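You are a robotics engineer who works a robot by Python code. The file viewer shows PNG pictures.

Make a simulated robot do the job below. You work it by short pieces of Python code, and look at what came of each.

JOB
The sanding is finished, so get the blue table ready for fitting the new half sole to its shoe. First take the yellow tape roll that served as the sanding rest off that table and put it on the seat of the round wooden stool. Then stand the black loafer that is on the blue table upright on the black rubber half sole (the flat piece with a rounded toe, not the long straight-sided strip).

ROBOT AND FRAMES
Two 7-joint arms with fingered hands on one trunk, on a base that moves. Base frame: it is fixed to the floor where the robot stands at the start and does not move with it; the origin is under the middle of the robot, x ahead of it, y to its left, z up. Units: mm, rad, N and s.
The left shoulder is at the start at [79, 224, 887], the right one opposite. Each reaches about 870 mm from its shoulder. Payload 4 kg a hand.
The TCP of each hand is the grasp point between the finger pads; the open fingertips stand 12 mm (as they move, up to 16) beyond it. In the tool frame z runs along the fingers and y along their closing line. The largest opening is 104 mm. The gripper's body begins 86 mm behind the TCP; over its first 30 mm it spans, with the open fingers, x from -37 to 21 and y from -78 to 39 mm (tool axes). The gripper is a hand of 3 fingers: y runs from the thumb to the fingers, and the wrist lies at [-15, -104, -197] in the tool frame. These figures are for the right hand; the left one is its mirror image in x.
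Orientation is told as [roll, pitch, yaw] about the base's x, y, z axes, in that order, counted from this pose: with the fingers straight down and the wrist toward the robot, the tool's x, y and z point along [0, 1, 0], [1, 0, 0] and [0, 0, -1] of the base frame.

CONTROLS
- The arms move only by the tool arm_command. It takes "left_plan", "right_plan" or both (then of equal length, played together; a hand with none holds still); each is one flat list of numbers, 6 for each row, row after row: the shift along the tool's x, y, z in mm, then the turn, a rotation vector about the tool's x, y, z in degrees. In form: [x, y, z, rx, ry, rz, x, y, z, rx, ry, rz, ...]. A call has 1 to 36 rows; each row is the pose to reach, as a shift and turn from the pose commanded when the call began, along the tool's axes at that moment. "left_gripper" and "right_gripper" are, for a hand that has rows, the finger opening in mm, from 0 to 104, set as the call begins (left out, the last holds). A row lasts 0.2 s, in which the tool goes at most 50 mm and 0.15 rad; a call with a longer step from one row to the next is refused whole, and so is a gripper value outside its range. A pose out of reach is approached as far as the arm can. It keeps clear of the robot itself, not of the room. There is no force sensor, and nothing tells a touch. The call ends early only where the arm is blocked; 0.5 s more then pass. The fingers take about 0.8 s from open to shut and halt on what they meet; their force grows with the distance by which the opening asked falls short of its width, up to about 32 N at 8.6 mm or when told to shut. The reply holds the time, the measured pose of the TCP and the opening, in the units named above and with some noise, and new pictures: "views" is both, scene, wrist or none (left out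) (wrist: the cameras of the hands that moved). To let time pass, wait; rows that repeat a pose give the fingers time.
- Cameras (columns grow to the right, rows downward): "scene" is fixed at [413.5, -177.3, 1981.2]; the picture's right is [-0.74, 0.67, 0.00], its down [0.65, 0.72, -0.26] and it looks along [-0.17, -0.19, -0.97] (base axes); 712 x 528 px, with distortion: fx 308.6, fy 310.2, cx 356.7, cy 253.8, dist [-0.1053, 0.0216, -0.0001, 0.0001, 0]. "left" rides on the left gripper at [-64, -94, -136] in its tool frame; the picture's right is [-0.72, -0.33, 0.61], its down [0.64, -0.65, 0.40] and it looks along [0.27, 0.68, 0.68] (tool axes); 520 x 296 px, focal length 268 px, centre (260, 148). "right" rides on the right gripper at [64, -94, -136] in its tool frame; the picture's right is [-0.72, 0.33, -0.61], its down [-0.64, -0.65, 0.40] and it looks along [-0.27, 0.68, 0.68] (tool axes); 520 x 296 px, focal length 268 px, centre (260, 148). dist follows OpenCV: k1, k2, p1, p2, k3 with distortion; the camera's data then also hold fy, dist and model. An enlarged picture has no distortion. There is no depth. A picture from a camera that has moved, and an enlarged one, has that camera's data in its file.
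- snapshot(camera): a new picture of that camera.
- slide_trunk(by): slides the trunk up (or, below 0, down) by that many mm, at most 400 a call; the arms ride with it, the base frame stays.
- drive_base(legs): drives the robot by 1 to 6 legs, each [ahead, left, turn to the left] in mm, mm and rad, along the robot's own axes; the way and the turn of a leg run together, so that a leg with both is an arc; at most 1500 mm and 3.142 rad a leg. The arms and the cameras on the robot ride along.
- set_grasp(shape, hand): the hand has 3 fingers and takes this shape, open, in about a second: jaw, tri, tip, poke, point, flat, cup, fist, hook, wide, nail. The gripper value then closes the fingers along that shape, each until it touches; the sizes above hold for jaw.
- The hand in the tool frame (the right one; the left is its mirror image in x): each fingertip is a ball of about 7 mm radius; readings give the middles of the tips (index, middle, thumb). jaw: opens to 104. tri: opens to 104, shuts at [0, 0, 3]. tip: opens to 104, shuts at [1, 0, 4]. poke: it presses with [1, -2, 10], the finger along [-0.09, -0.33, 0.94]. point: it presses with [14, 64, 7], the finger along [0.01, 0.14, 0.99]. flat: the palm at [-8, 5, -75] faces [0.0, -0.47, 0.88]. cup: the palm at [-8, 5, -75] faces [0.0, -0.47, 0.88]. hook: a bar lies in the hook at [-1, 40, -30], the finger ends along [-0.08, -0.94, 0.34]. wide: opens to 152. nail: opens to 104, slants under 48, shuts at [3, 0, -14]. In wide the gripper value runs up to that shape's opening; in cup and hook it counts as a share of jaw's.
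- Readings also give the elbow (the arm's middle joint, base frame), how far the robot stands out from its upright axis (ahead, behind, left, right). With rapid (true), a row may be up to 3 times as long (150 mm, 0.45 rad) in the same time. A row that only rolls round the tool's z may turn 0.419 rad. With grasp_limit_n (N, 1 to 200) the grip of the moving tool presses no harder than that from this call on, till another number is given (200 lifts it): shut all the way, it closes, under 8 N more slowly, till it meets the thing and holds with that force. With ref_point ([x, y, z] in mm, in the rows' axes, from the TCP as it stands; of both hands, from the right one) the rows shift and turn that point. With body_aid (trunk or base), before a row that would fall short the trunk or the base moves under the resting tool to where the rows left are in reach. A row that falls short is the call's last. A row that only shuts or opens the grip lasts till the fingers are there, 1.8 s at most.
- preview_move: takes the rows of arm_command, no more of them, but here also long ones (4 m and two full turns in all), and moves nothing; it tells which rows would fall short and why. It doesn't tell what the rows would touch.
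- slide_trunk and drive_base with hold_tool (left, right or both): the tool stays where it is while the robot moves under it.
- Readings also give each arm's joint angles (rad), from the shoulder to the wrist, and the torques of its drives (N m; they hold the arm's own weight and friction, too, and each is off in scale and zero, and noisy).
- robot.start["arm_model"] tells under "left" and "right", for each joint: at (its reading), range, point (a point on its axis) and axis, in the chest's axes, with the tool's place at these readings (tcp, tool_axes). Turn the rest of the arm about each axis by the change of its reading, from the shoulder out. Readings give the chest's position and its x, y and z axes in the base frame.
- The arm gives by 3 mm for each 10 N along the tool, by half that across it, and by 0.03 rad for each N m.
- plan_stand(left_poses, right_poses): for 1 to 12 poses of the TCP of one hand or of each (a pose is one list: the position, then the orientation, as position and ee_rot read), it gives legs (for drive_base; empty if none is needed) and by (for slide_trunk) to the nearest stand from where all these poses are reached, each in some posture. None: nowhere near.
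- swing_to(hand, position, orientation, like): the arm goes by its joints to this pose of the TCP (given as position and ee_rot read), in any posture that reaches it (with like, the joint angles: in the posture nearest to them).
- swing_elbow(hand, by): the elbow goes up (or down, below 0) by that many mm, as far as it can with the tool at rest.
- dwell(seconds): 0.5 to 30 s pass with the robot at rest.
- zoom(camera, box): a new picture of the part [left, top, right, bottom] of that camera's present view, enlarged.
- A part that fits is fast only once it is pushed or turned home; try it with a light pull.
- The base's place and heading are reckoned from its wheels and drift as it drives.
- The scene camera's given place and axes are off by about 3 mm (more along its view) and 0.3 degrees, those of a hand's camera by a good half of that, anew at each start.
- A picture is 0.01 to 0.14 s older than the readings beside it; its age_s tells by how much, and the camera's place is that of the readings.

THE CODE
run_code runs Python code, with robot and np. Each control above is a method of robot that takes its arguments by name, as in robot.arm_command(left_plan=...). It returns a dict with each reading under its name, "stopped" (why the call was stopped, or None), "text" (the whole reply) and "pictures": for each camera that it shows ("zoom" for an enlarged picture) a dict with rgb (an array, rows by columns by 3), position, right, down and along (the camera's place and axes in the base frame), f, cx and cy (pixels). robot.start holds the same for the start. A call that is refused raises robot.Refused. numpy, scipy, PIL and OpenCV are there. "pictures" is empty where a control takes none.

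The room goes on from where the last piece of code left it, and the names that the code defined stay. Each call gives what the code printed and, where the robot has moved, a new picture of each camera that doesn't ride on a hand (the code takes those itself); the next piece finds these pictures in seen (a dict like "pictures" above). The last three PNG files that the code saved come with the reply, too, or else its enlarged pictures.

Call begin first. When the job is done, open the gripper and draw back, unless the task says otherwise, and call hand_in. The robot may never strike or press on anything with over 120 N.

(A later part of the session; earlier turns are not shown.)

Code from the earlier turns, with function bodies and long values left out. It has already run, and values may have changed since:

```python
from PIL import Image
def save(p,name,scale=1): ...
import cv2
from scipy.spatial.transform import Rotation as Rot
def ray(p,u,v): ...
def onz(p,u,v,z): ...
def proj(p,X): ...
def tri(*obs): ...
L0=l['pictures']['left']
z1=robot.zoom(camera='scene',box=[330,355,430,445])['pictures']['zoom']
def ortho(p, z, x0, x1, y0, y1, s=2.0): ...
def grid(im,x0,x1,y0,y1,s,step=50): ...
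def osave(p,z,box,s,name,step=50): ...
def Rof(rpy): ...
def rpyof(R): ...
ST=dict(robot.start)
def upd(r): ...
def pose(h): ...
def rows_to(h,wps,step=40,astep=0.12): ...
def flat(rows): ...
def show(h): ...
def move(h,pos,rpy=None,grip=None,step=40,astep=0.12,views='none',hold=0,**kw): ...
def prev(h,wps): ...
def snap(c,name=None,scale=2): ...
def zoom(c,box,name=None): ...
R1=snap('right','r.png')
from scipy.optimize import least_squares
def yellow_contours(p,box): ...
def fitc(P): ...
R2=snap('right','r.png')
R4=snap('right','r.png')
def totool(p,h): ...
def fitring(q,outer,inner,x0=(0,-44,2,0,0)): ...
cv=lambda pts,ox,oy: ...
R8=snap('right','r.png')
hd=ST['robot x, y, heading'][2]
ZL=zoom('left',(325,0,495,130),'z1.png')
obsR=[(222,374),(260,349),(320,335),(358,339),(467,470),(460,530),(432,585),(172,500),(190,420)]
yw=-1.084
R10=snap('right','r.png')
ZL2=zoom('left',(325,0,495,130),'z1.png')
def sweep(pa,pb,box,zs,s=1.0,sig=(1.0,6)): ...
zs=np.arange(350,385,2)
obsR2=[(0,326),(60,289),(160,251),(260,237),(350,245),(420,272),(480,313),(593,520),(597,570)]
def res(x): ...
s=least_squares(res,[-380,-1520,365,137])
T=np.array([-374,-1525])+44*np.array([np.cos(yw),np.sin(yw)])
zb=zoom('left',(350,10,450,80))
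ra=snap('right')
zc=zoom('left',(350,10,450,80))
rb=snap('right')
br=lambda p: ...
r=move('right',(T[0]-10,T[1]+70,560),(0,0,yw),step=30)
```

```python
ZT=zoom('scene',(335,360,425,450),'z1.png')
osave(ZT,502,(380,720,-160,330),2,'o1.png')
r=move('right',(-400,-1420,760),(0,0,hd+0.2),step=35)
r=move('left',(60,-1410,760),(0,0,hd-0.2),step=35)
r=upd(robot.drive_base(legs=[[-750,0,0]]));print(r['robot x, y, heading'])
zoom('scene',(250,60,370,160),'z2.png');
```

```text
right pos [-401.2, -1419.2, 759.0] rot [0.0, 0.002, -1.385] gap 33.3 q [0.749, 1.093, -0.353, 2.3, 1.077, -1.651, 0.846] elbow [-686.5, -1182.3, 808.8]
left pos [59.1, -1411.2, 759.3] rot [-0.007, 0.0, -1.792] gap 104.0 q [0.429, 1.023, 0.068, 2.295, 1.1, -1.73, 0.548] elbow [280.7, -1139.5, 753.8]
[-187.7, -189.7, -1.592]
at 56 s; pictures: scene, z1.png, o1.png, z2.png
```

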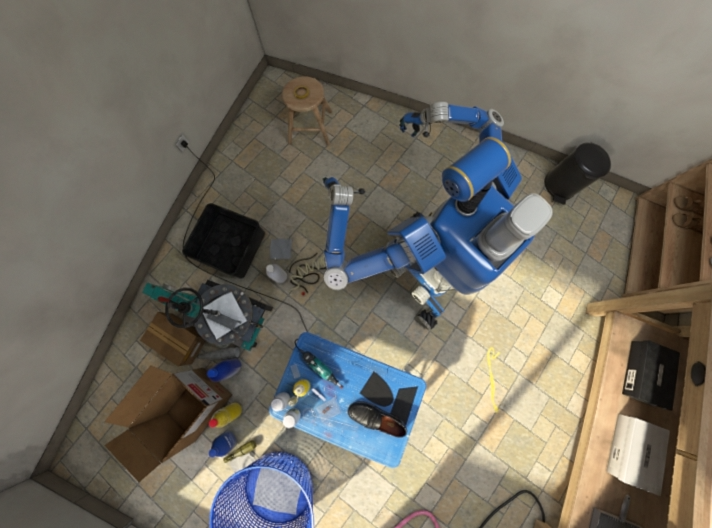

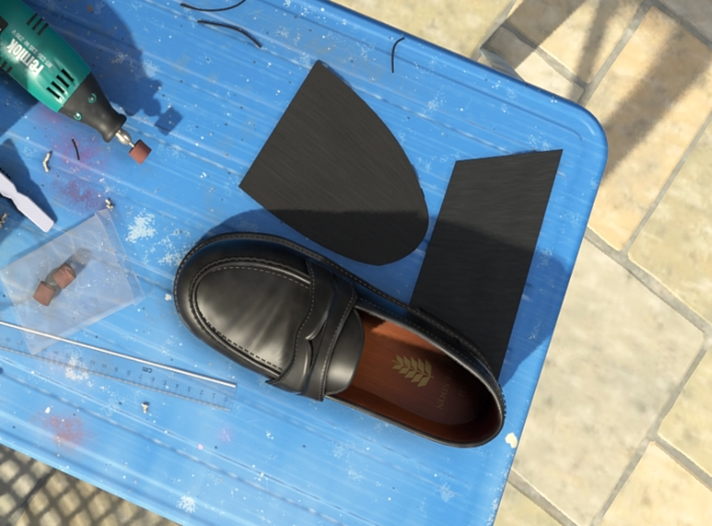

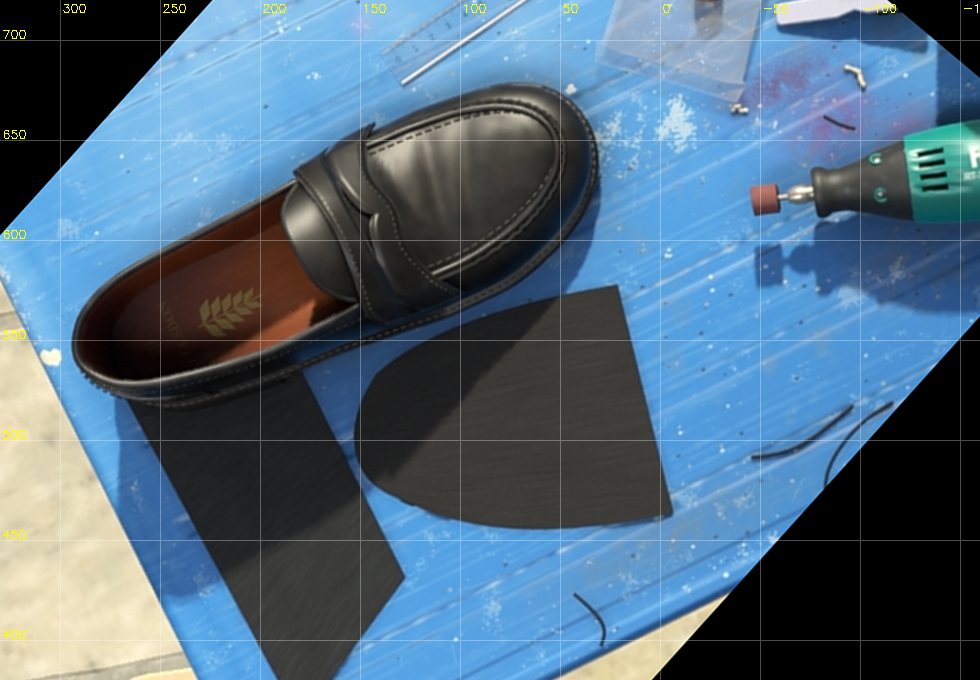

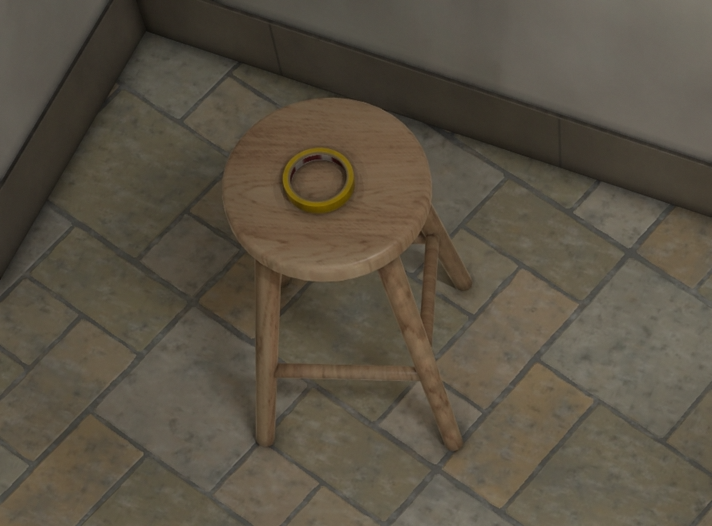

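```python
np.set_printoptions(precision=2,suppress=True)
# shoe features
print('strap near corner',tri((R1,135/2,143/2),(R2,324/2,114/2),(R4,241/2,113/2),(z1,307,290)))
print('strap notch',tri((R2,372/2,27/2),(R4,243/2,74/2),(z1,312,367)))
print('logo tip',tri((L0,787/2,317/2),(z1,394,388)))
print('tongue near corner',tri((L0,858/2,238/2),(z1,354,336),(R4,214/2,24/2)))
print('tongue far corner',tri((L0,751/2,221/2),(z1,325,425)))
print('heel top',tri((L0,692/2,396/2),(z1,502,452)))
AM=robot.start['arm_model']
def fk(h,q):
    m=AM[h];R=np.eye(3);t=np.zeros(3);pts=[]
    for i in range(7):
        ax=np.array(m['axis'][i]);ax=ax/np.linalg.norm(ax);p=np.array(m['point'][i])
        pts.append(R@p+t)
        Ri=Rot.from_rotvec(ax*(q[i]-m['at'][i])).as_matrix()
        t=t+R@(p-Ri@p);R=R@Ri
    return R@np.array(m['tcp'])+t,R@np.array(m['tool_axes']).T,pts
p,R,_=fk('right',ST['right_joint angles'])
CA=np.array(ST['chest axes']).T
print(CA@p+ST['chest position'],rpyof(CA@R),ST['right_position'],ST['right_ee_rot'])
def ik(h,p,R,q0,w=0.02):
    rg=np.array(AM[h]['range']);lo,hi=rg[:,0]+0.05,rg[:,1]-0.05
    q0=np.clip(q0,lo+1e-3,hi-1e-3)
    def f(q):
        a,b,_=fk(h,q);return np.r_[(a-p)/100,Rot.from_matrix(R.T@b).as_rotvec()*2,w*(q-q0)]
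    s=least_squares(f,q0,bounds=(lo,hi),max_nfev=40)
    return s.x,np.linalg.norm(s.fun[:3])*100+np.linalg.norm(s.fun[3:6])*50
for h,sg in (('right',-1),('left',1)):
  for dz in (-330,-480):
    for xy in ((450,0),(550,0),(450,200*sg)):
        out=[]
        for d in (1,-1):
            q=np.array(AM[h]['at']);last=None
            for yaw in np.arange(0,d*260,d*15):
                q,e=ik(h,np.array([*xy,dz]),Rof([0,0,np.radians(yaw)]),q)
                if e>3:break
                last=yaw
            out.append(last)
        print(h,dz,xy,out)
```

```text
strap near corner (array([569.38,  95.06, 537.18]), [0.4, 1.0, 1.3, 1.1])
strap notch (array([600.86, 139.08, 532.2 ]), [7.0, 10.6, 4.5])
logo tip (array([569.07, 195.68, 517.43]), [0.5, 0.5])
tongue near corner (array([560.18, 138.24, 569.21]), [3.5, 2.6, 2.7])
tongue far corner (array([622.3 , 169.56, 556.79]), [0.5, 0.5])
heel top (array([533.54, 269.13, 577.07]), [2.4, 2.4])
[-386.75 -678.85  761.19] [-0.   -0.   -1.39] [-386.0, -681.0, 759.7] [-0.001, 0.002, -1.389]
right -330 (450, 0) [np.int64(255), np.int64(-45)]
right -330 (550, 0) [np.int64(210), np.int64(-60)]
right -330 (450, -200) [np.int64(240), np.int64(-75)]
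right -480 (450, 0) [np.int64(240), np.int64(-75)]
right -480 (550, 0) [np.int64(135), np.int64(-90)]
right -480 (450, -200) [np.int64(225), np.int64(-120)]
left -330 (450, 0) [np.int64(45), np.int64(-255)]
left -330 (550, 0) [np.int64(60), np.int64(-210)]
left -330 (450, 200) [np.int64(75), np.int64(-240)]
left -480 (450, 0) [np.int64(75), np.int64(-240)]
left -480 (550, 0) [np.int64(90), np.int64(-135)]
left -480 (450, 200) [np.int64(120), np.int64(-225)]
at 56 s; pictures: none, as the robot has not moved
```

```python
def drive_to(x,y,th,turn_first=True):
    cx,cy,ch=ST['robot x, y, heading']
    legs=[]
    d=np.array([x-cx,y-cy]);dt=(th-ch+np.pi)%(2*np.pi)-np.pi
    if abs(dt)>0.01: legs.append([0,0,float(dt)])
    else: th=ch
    c,s=np.cos(th),np.sin(th)
    if np.linalg.norm(d)>3: legs.append([float(c*d[0]+s*d[1]),float(-s*d[0]+c*d[1]),0])
    r=upd(robot.drive_base(legs=legs));print(r['robot x, y, heading']);return r
r=drive_to(-90,-125,0.459)
show('right');show('left')
R12=snap('right','r.png');L12=snap('left','l.png')
```

```text
[-91.6, -121.3, 0.487]
right pos [433.5, -58.9, 760.1] rot [-0.001, 0.002, 0.693] gap 33.3 q [0.747, 1.091, -0.356, 2.3, 1.073, -1.649, 0.845] elbow [365.5, -422.7, 810.0]
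left pos [204.4, 340.5, 759.6] rot [-0.007, -0.003, 0.283] gap 104.0 q [0.431, 1.023, 0.066, 2.293, 1.1, -1.731, 0.548] elbow [-142.0, 402.1, 754.1]
at 63 s; pictures: scene, r.png, l.png
```

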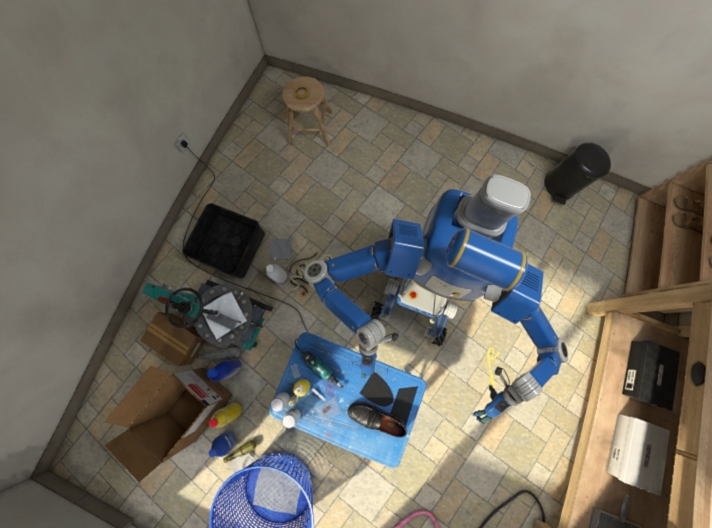

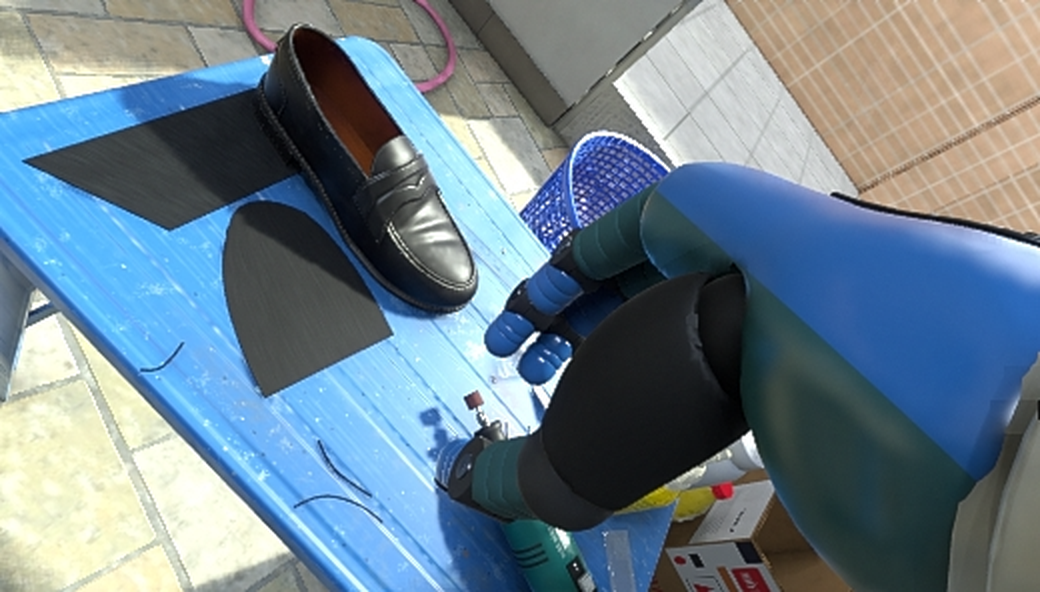

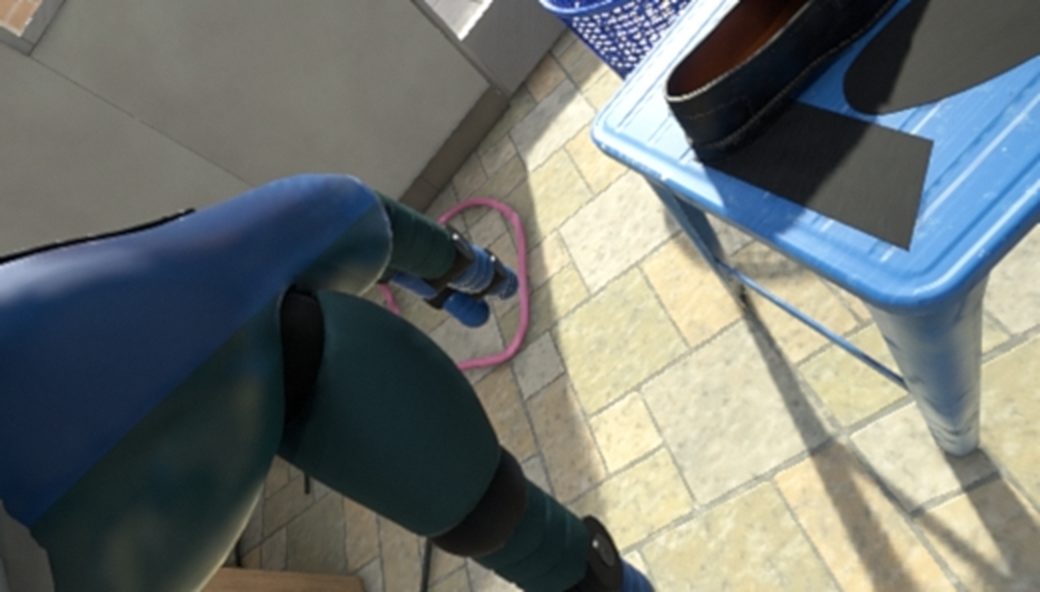

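```python
print('sole corners now',onz(R12,393/2,335/2,502),onz(R12,264/2,397/2,502),' were',onz(R1,249/2,261/2,502),onz(R1,127/2,459/2,502))
print('strip',tri((R12,23/2,161/2),(L12,909/2,249/2)),tri((R12,169/2,230/2),(L12,933/2,141/2)),'was',onz(ZT,561,150,502),onz(ZT,456,161,502))
foot=onz(L12,965/2,452/2,0);print('leg foot',foot)
cx,cy,ch=ST['robot x, y, heading'];f=np.array([np.cos(ch),np.sin(ch)]);lft=np.array([-f[1],f[0]])
rel=lambda P:((np.array(P[:2])-[cx,cy])@f,(np.array(P[:2])-[cx,cy])@lft)
print(rel(foot),rel((585,150)),rel((515,60)))
S2=snap('scene');print('wheels',rel(onz(S2,438,344,60)),rel(onz(S2,375,316,60)))
zoom('scene',(340,260,480,380),'z1.png');
```

```text
sole corners now [558.31  42.51 502.  ] [445.78  12.91 502.  ]  were [576.69  24.81 502.  ] [462.3   -2.18 502.  ]
strip (array([338.54, 193.45, 505.15]), [0.0, 0.0]) (array([409.84, 144.01, 504.34]), [0.0, 0.0]) was [361.1  179.91 502.  ] [431.36 127.81 502.  ]
leg foot [309.49 196.23   0.  ]
(np.float64(503.05556002806037), np.float64(92.91282456500342)) (np.float64(724.9010999548876), np.float64(-76.87421729158676)) (np.float64(620.9213366809698), np.float64(-123.65251171859667))
wheels (np.float64(304.5829976271784), np.float64(197.36006746335636)) (np.float64(274.9676290228964), np.float64(-219.10329405107726))
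at 63 s; pictures: z1.png
```

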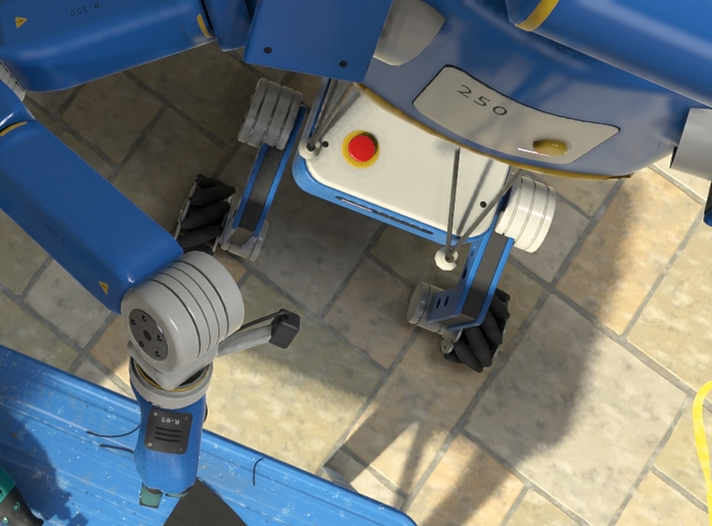

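```python
r=upd(robot.drive_base(legs=[[115,0,0]]));print(r['robot x, y, heading']);show('right');show('left')
RA=snap('right','r.png')
print(prev('left',[((480,400,680),(0,0,-0.2))]))
r=move('left',(480,400,680),(0,0,-0.2),step=30)
LA=snap('left','l.png')
```

```text
[11.1, -67.2, 0.486]
right pos [537.6, -6.0, 760.0] rot [-0.002, 0.004, 0.69] gap 33.3 q [0.747, 1.091, -0.354, 2.3, 1.073, -1.649, 0.845] elbow [469.3, -369.2, 809.1]
left pos [307.2, 392.8, 759.6] rot [-0.008, -0.004, 0.284] gap 104.0 q [0.431, 1.023, 0.066, 2.293, 1.1, -1.731, 0.548] elbow [-35.5, 460.8, 756.8]
every row is in reach
left fingertips at the last pose, as now bent (base frame): [[536.0, 383.0, 677.0], [540.0, 399.0, 676.0], [423.0, 412.0, 678.0]]
left pos [480.2, 401.2, 679.5] rot [0.001, 0.006, -0.205] gap 104.0 q [0.747, 0.764, -0.328, 1.642, 1.093, -1.414, -0.11] elbow [85.5, 433.3, 744.2]
at 67 s; pictures: scene, r.png, l.png
```

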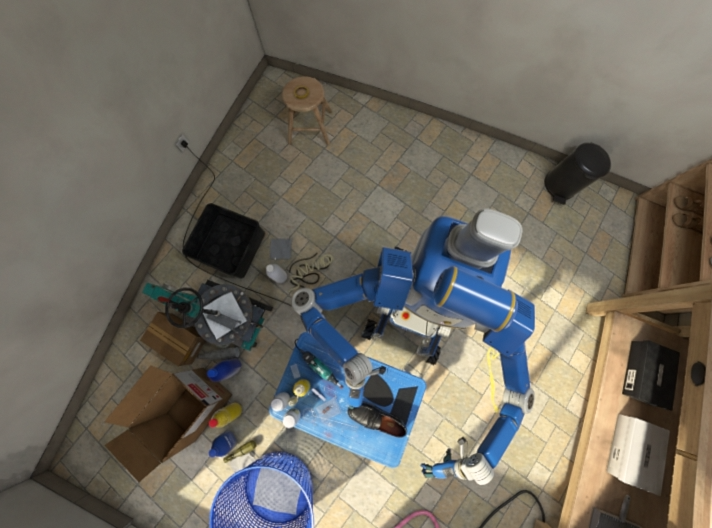

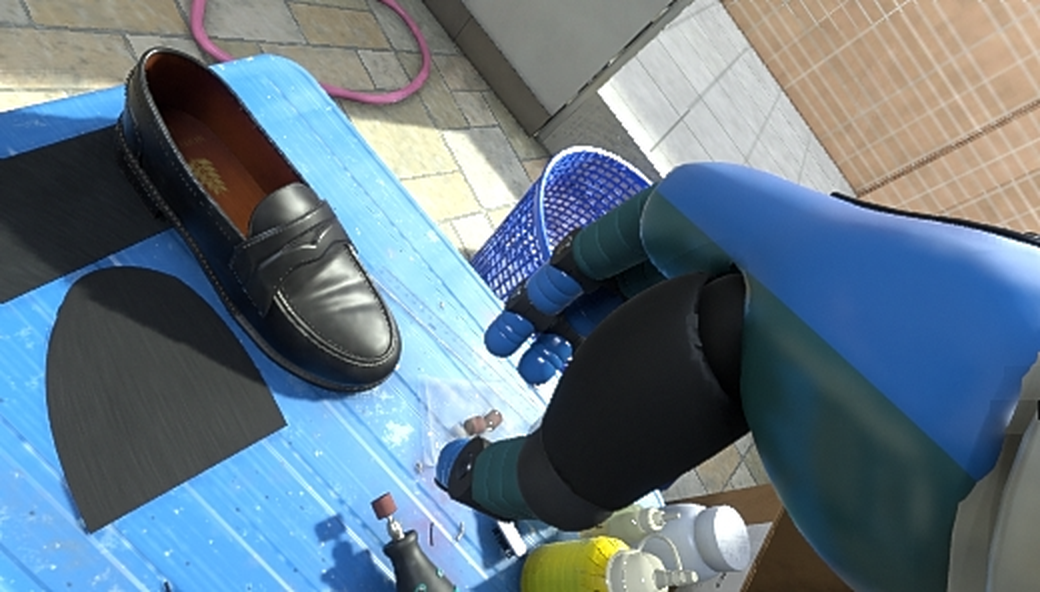

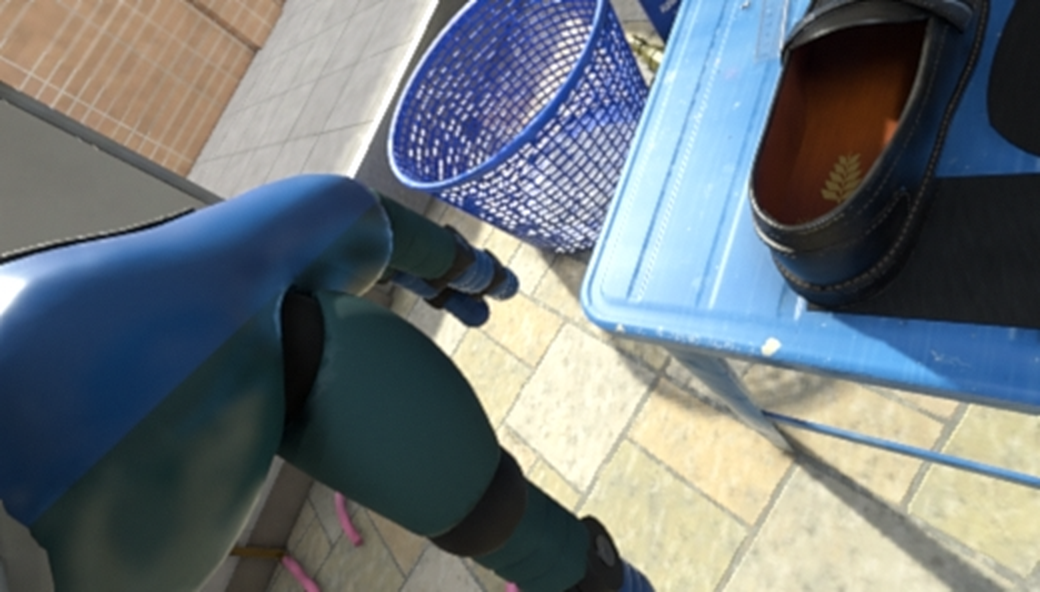

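```python
ZA=zoom('right',(40,10,240,210),'z1.png')
r=move('right',(620,40,720),(0,0,0.75),step=30)
RB=snap('right','r.png')
r=move('right',(480,30,640),(0,0,0.37),step=30)
RC=snap('right','r0.png')
```

```text
right pos [619.3, 40.9, 720.8] rot [-0.001, 0.001, 0.749] gap 33.3 q [0.81, 0.965, -0.49, 1.967, 0.969, -1.477, 0.611] elbow [481.6, -331.4, 794.7]
right pos [479.2, 27.9, 640.9] rot [0.0, 0.003, 0.371] gap 33.3 q [0.641, 0.831, -0.71, 2.403, 0.525, -1.85, 1.279] elbow [451.6, -317.9, 723.0]
at 70 s; pictures: scene, z1.png, r.png, r0.png
```

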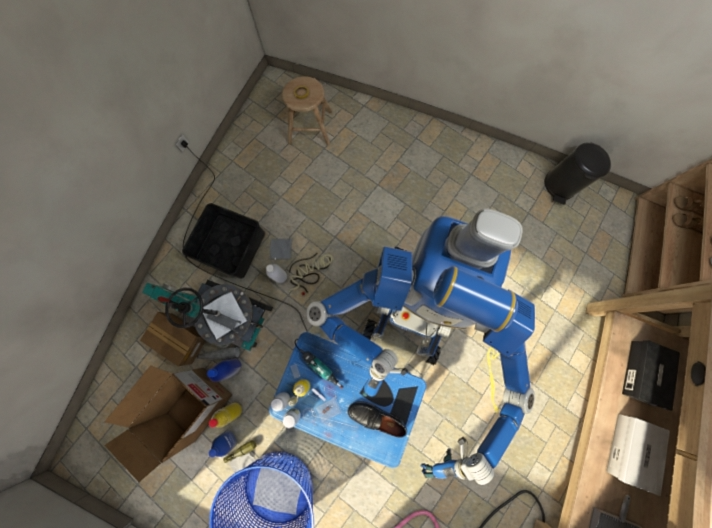

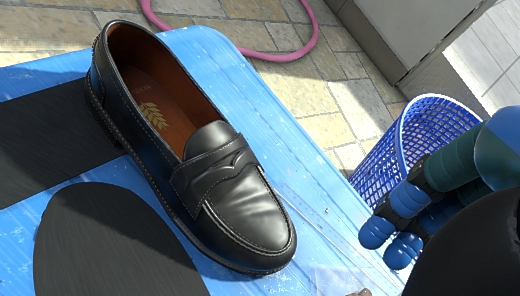

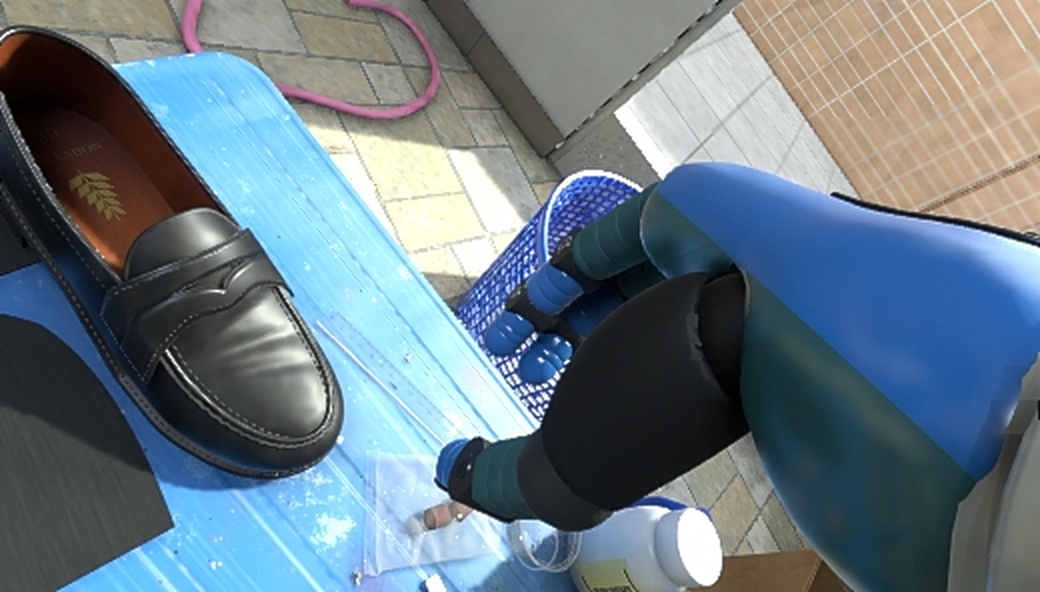

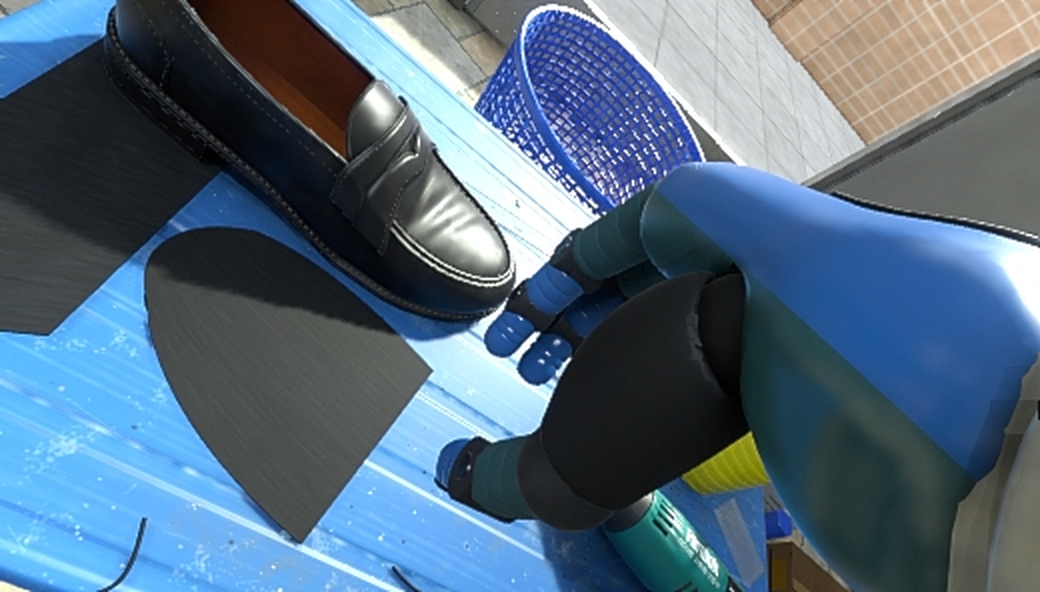

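```python
F={'strap near front':[(265,316),(146,383),(383,254)],'strap near back':[(230,262),(101,315),(329,198)],'tongue near':[(247,240),(122,279),(346,160)],
'strap far back':[(325,201),(247,229),(403,97)],'tongue top':[(300,184),(205,210),(380,80)],'notch':[(322,249),(224,293),(419,156)],'sole c1':[(287,425),(174,527),(432,371)],'dot':[(441,305),(408,357),(517,203)]}
P={}
for k,o in F.items():
    P[k],e=tri(*[(p,u/2,v/2) for p,(u,v) in zip((RA,RB,RC),o)]);print(k,P[k],e)
c2,e=tri((RA,89/2,533/2),(RC,302/2,543/2));print('c2',c2,e)
# align scene frame -> current frame
src=np.array([onz(ZT,239,186,502),onz(ZT,318,60,502),onz(ZT,146,408,501),onz(ZT,456,161,502)])[:,:2]
dst=np.array([P['sole c1'],c2,P['dot'],onz(RC,50/2,334/2,502)])[:,:2]
a_,b_=src-src.mean(0),dst-dst.mean(0)
th=np.arctan2((a_[:,0]*b_[:,1]-a_[:,1]*b_[:,0]).sum(),(a_*b_).sum());Rz=Rot.from_euler('z',th).as_matrix()
tz=np.r_[dst.mean(0)-Rz[:2,:2]@src.mean(0),0];print(np.degrees(th),tz,(src@Rz[:2,:2].T+tz[:2])-dst)
def fix(p):
    q=dict(p);q['position']=Rz@p['position']+tz
    for k in('right','down','along'):q[k]=Rz@p[k]
    return q
ZTf=fix(ZT)
osave(ZTf,515,(420,700,-20,340),2.6,'o1.png',20);osave(ZTf,545,(420,700,-20,340),2.6,'o2.png',20);osave(RB,545,(420,700,-20,340),2.6,'o3.png',20);
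```

```text
strap near front [552.89 113.85 534.21] [0.4, 0.8, 0.5]
strap near back [536.4  149.97 543.73] [1.4, 2.0, 0.6]
tongue near [544.12 158.72 562.44] [0.9, 0.3, 0.9]
strap far back [604.13 187.84 565.29] [0.9, 0.6, 0.6]
tongue top [581.04 191.19 579.19] [0.5, 0.8, 0.3]
notch [588.49 148.79 565.46] [1.9, 1.3, 1.6]
sole c1 [562.5   43.26 497.82] [0.7, 1.0, 0.6]
dot [726.33 118.26 497.85] [1.5, 1.1, 1.0]
c2 [447.4   13.31 505.29] [0.7, 0.7]
1.1881047214484255 [-14.3    9.36   0.  ] [[-0.36  0.  ]
 [ 0.89 -0.18]
 [-0.8  -0.17]
 [ 0.27  0.34]]
at 70 s; pictures: o1.png, o2.png, o3.png
```

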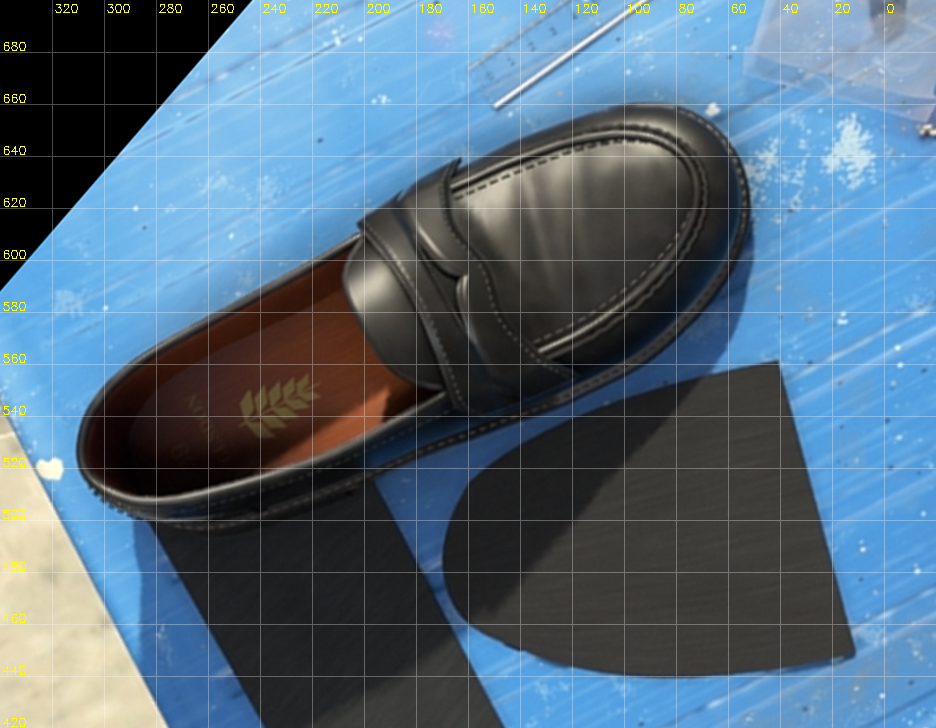

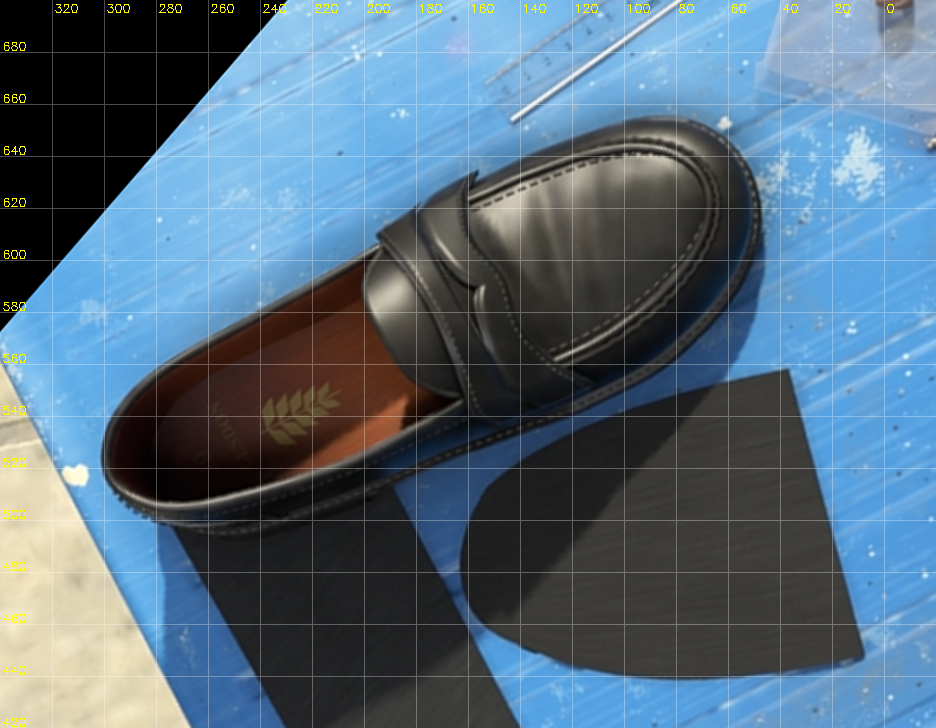

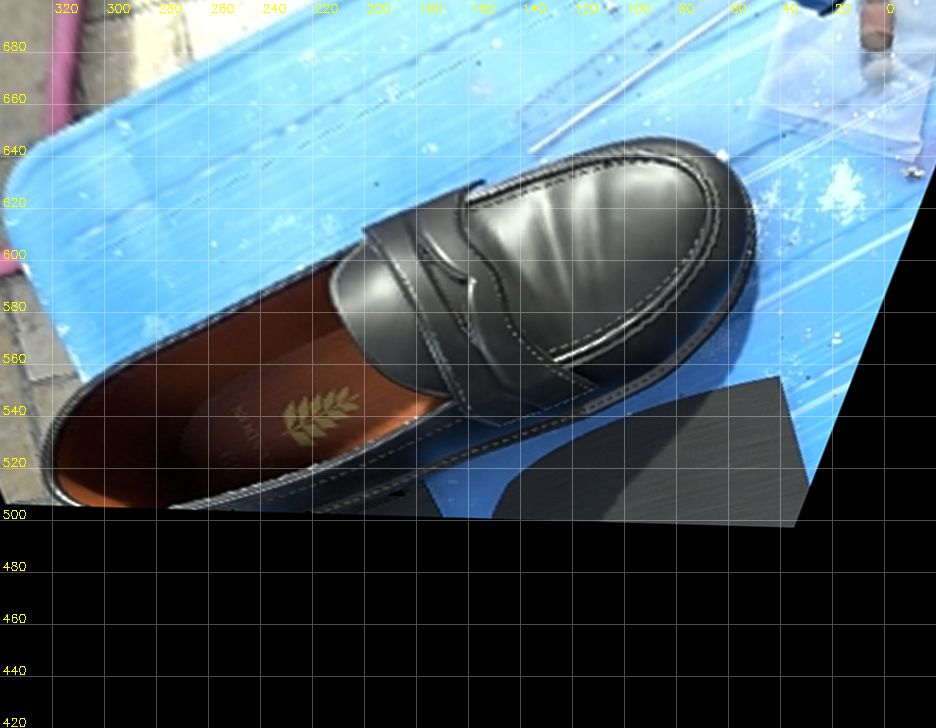

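```python
LT=totool(snap('left'),'left')
def aim_left(target,rpy,px,dist):
    o,d=ray(LT,*px);R=Rof(rpy)
    return np.array(target)-R@(o+d*dist)
rp=(0,-0.55,-0.85)
pl=aim_left((574,174,560),rp,(400,120),400);print(pl,pl+Rof(rp)@LT['position'])
print(prev('left',[(pl,rp)]))
# half sole axis
mid=(np.array([561,42.5])+np.array([448,12]))/2;tip=np.array([484,170]);print(mid,np.degrees(np.arctan2(*(tip-mid)[::-1])),np.linalg.norm(tip-mid))
g=0.415
wps=[((573,174,650),(0,0,g)),((573,174,537),(0,0,g)),((573,174,620),(0,0,g))]
for k in range(1,7):
    t=k/6;wps.append(((573+(499-573)*t,174+(65-174)*t,620),(0,0,g+2.87*t)))
wps.append(((499,65,540),(0,0,g+2.87)))
print(prev('right',wps))
```

```text
[534.56 407.38 673.43] [387.13 478.16 740.47]
every row is in reach
left fingertips at the last pose, as now bent (base frame): [[564.0, 364.0, 702.0], [578.0, 374.0, 702.0], [502.0, 443.0, 642.0]]
[504.5   27.25] 98.17224192452781 144.21446702741025
every row is in reach
right fingertips at the last pose, as now bent (base frame): [[477.0, 57.0, 534.0], [475.0, 74.0, 534.0], [525.0, 70.0, 535.0]]
at 70 s; pictures: scene
```

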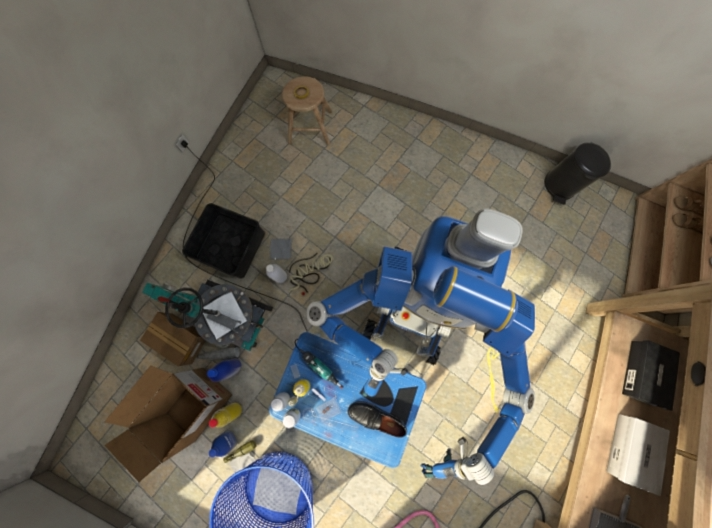

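```python
r=move('left',pl,rp,step=30)
r=move('right',(573,174,660),(0,0,g),grip=104,step=30)
def turn(h,p1,yaw0,yaw1,n,**kw):
    p0,_=pose(h)
    wps=[(p0+(np.array(p1)-p0)*k/n,Rof((0,0,yaw0+(yaw1-yaw0)*k/n))) for k in range(1,n+1)]
    rows=rows_to(h,wps,50,0.149);assert len(rows)<=36
    r=upd(robot.arm_command(**{h+'_plan':flat(rows)},**kw));show(h);return r
r=turn('right',(536,120,660),g,g+1.43,16)
r=turn('right',(499,65,660),g+1.43,g+2.87,16)
print(r['chest position'],r['clock'])
snap('left','l.png');snap('right','r.png');
```

```text
left pos [536.3, 404.9, 673.7] rot [0.003, -0.554, -0.852] gap 104.0 q [0.836, 0.557, -0.103, 0.974, 1.71, -1.438, -1.26] elbow [145.2, 400.0, 740.1]
right pos [574.3, 177.2, 659.4] rot [0.001, -0.005, 0.408] gap 101.2 q [0.972, 0.536, -0.782, 1.772, 0.52, -1.67, 1.103] elbow [480.2, -183.2, 760.2]
right pos [536.2, 119.9, 658.1] rot [-0.004, -0.001, 1.851] gap 101.2 q [0.874, 0.801, -0.665, 1.742, 1.485, -1.295, -0.478] elbow [487.6, -276.6, 773.2]
right pos [499.0, 63.1, 661.6] rot [0.002, -0.006, -2.996] gap 101.2 q [1.194, 0.757, -1.031, 1.47, 2.009, -1.833, -1.791] elbow [508.2, -215.6, 841.1]
[14.6, -69.0, 884.5] 81.9
at 82 s; pictures: scene, l.png, r.png
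```

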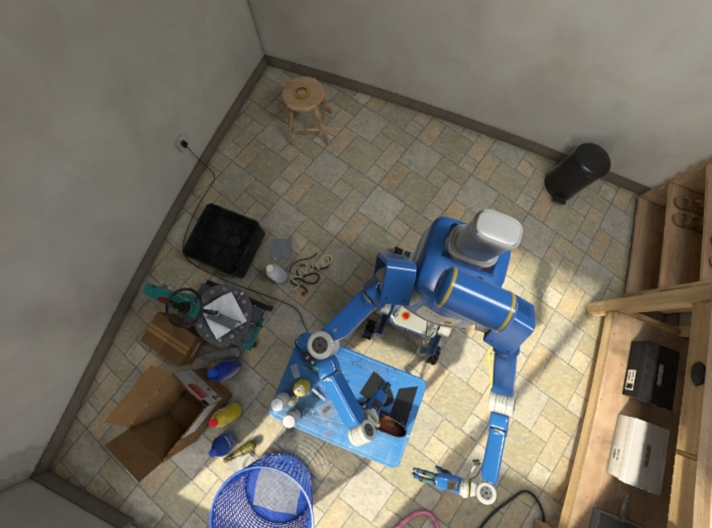

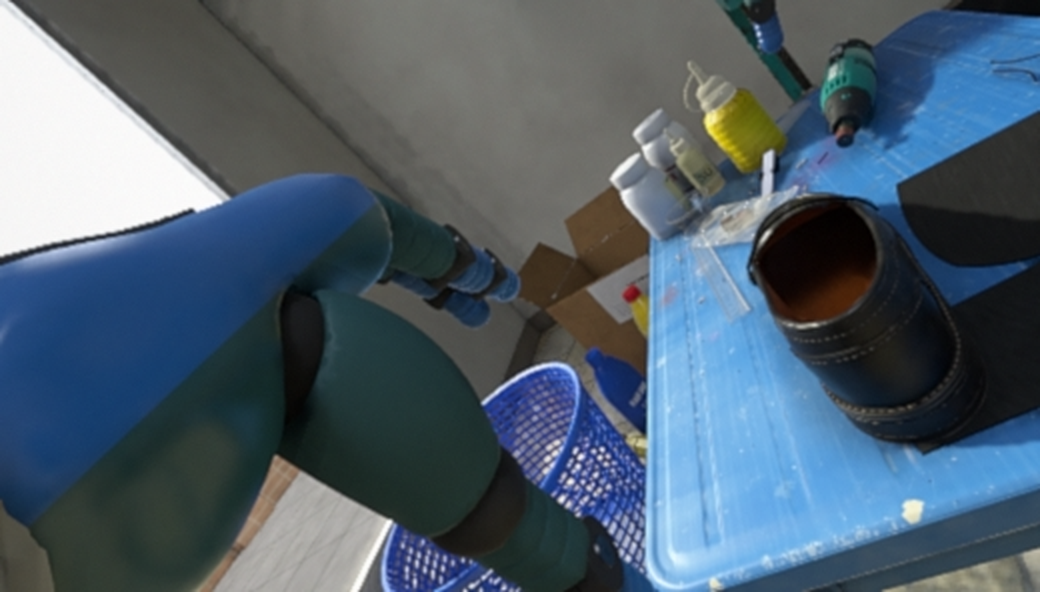

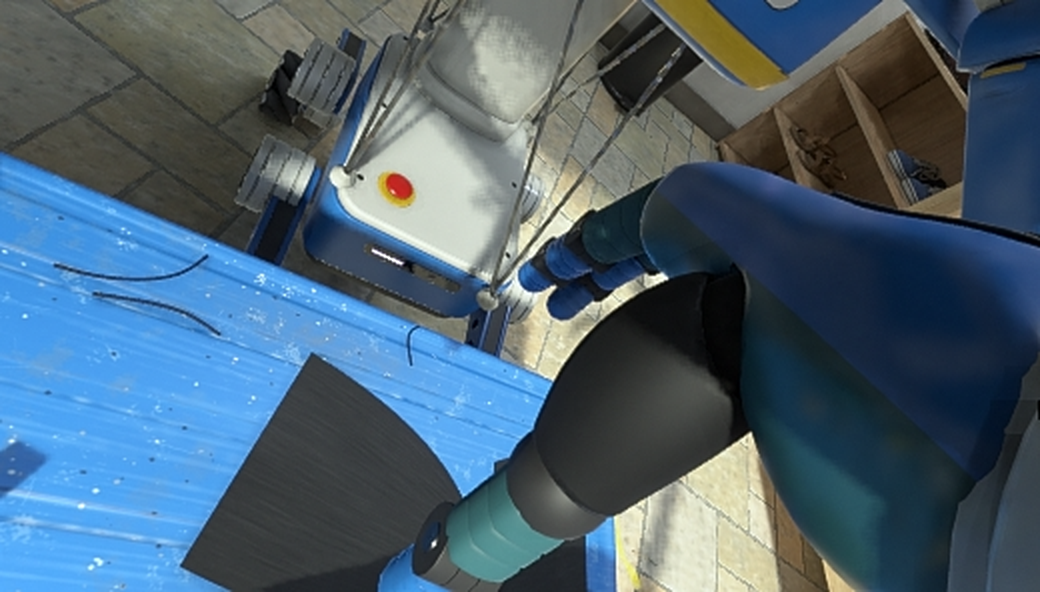

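```python
RD=snap('right');LD=snap('left')
c1,e=tri((RD,181/2,566/2),(RC,432/2,371/2),(RA,287/2,425/2),(LD,897/2,184/2));print(c1,e)
c2,e=tri((RD,312/2,353/2),(RC,302/2,543/2),(RA,89/2,533/2));print(c2,e)
print('shaving',onz(RD,93/2,294/2,500),onz(RD,220/2,334/2,500),onz(RD,55/2,265/2,500),onz(RD,207/2,256/2,500))
r=turn('right',(536,120,660),g+2.87,g+1.43,12)
r=turn('right',(573,174,660),g+1.43,g,12)
r=move('right',(573,174,600),(0,0,g),step=15)
print(r['right_fingertips'])
LE=snap('left','l.png');RE=snap('right','r.png')
```

```text
[561.27  42.74 499.51] [2.8, 1.2, 0.6, 1.4]
[447.82  11.97 503.22] [2.5, 1.7, 1.2]
shaving [502.44 -79.75 500.  ] [474.78 -29.92 500.  ] [504.28 -99.79 500.  ] [448.46 -68.1  500.  ]
right pos [536.3, 119.8, 658.9] rot [-0.004, 0.001, 1.836] gap 101.2 q [1.103, 0.984, -1.021, 1.758, 1.696, -1.021, -0.464] elbow [505.1, -290.6, 851.2]
right pos [572.7, 175.1, 661.6] rot [0.004, 0.004, 0.422] gap 101.2 q [1.234, 0.733, -1.127, 1.794, 0.789, -1.477, 1.347] elbow [508.8, -201.7, 846.2]
right pos [572.2, 174.1, 597.8] rot [-0.004, -0.005, 0.411] gap 101.2 q [1.152, 0.693, -1.201, 1.751, 0.668, -1.4, 1.395] elbow [505.2, -201.0, 815.9]
[[6.7, 57.9, 2.1], [-11.0, 58.7, 4.5], [-0.4, -59.6, 1.1]]
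at 89 s; pictures: scene, l.png, r.png
```

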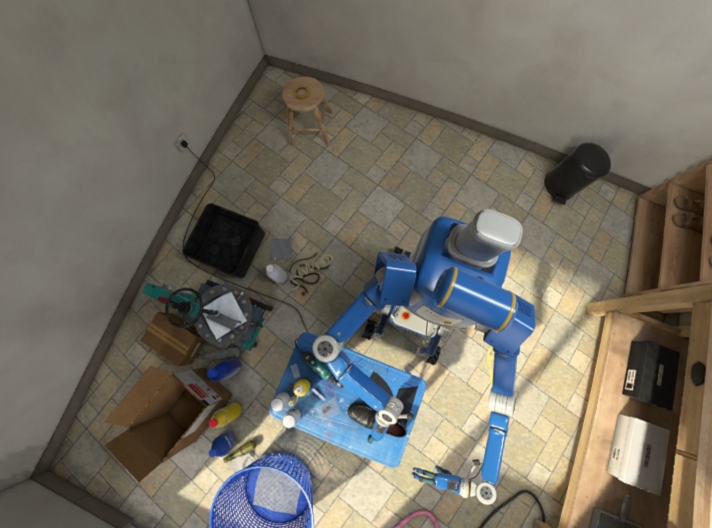

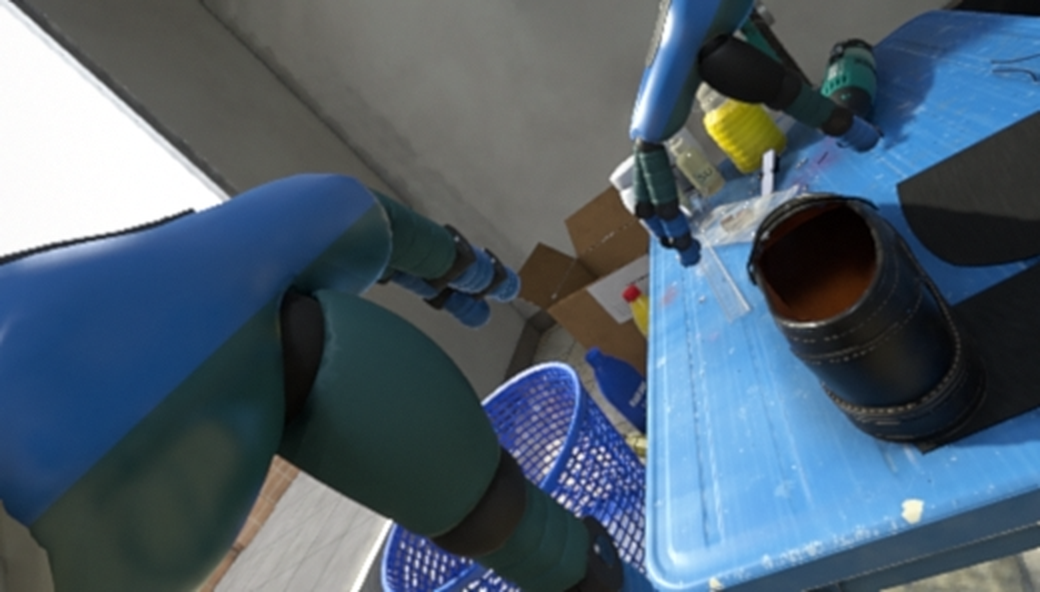

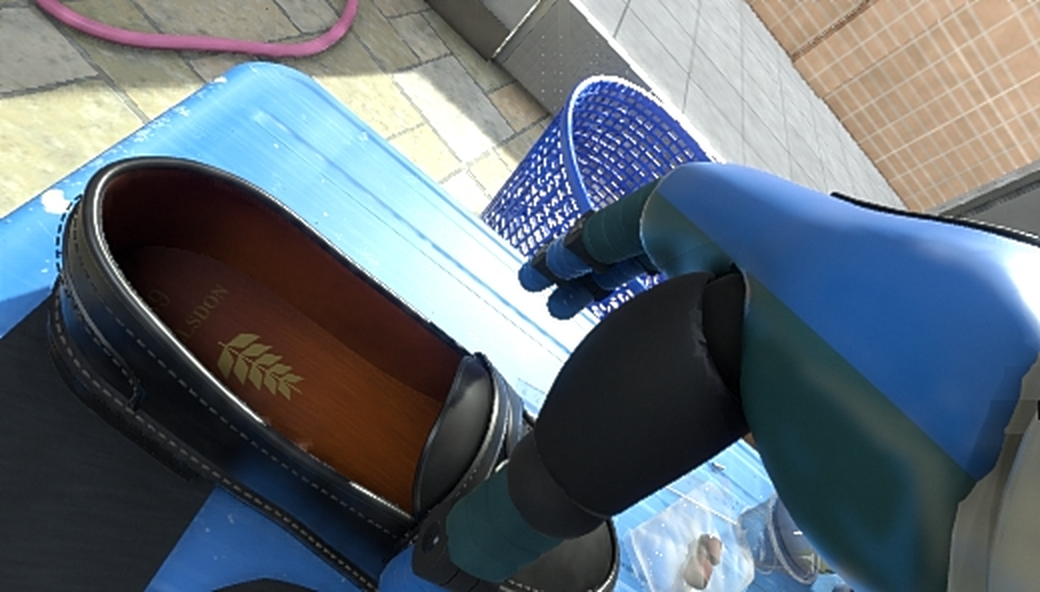

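```python
def planeview(p,O,U,V,ur,vr,s=3,step=10):
    us=ur[0]+(np.arange(int((ur[1]-ur[0])*s))+.5)/s; vs=vr[1]-(np.arange(int((vr[1]-vr[0])*s))+.5)/s
    Pp=np.array(O,float)+us[None,:,None]*np.array(U)+vs[:,None,None]*np.array(V)-p['position']
    x,y,zz=Pp@p['right'],Pp@p['down'],Pp@p['along']
    im=cv2.remap(np.ascontiguousarray(p['rgb']),(p['cx']+p['f']*x/zz).astype(np.float32),(p['cy']+p['f']*y/zz).astype(np.float32),cv2.INTER_CUBIC)
    im=(255*(im/255.)**0.7).astype(np.uint8)
    for u in range(int(np.ceil(ur[0]/20)*20),ur[1],20):
        X=int((u-ur[0])*s);cv2.line(im,(X,0),(X,8),(255,255,0),1);cv2.putText(im,str(u),(X+2,18),0,.35,(255,255,0),1)
    for v in range(int(np.ceil(vr[0]/20)*20),vr[1],20):
        Y=int((vr[1]-v)*s);cv2.line(im,(0,Y),(8,Y),(255,255,0),1);cv2.putText(im,str(v),(10,Y+3),0,.35,(255,255,0),1)
    return im
U=np.array([-np.cos(g),-np.sin(g),0]);V=np.array([0,0,1.])
def xs():
    z=zoom('left',(310,20,520,200));return planeview(z,(573,174,0),U,V,(-90,90),(480,650),3.2)
r=move('right',(573,174,562),(0,0,g),step=12);a1=xs()
r=move('right',(573,174,543),(0,0,g),step=8);a2=xs();print(r['right_fingertips'],r['right_joint torques'])
Image.fromarray(np.hstack([a1,a2])).save('c.png');snap('right','r.png');
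```

```text
right pos [574.8, 173.0, 563.9] rot [0.002, 0.0, 0.421] gap 101.2 q [1.112, 0.677, -1.243, 1.709, 0.625, -1.33, 1.403] elbow [503.7, -204.7, 800.6]
right pos [573.1, 173.8, 542.6] rot [0.0, 0.003, 0.412] gap 101.2 q [1.082, 0.651, -1.258, 1.682, 0.586, -1.312, 1.422] elbow [498.8, -201.7, 788.3]
[[6.7, 57.9, 2.1], [-11.0, 58.7, 4.5], [-0.4, -59.6, 1.1]] [15.67, 3.6, 7.58, 1.78, -0.61, 0.2, 0.16]
at 92 s; pictures: scene, c.png, r.png
```

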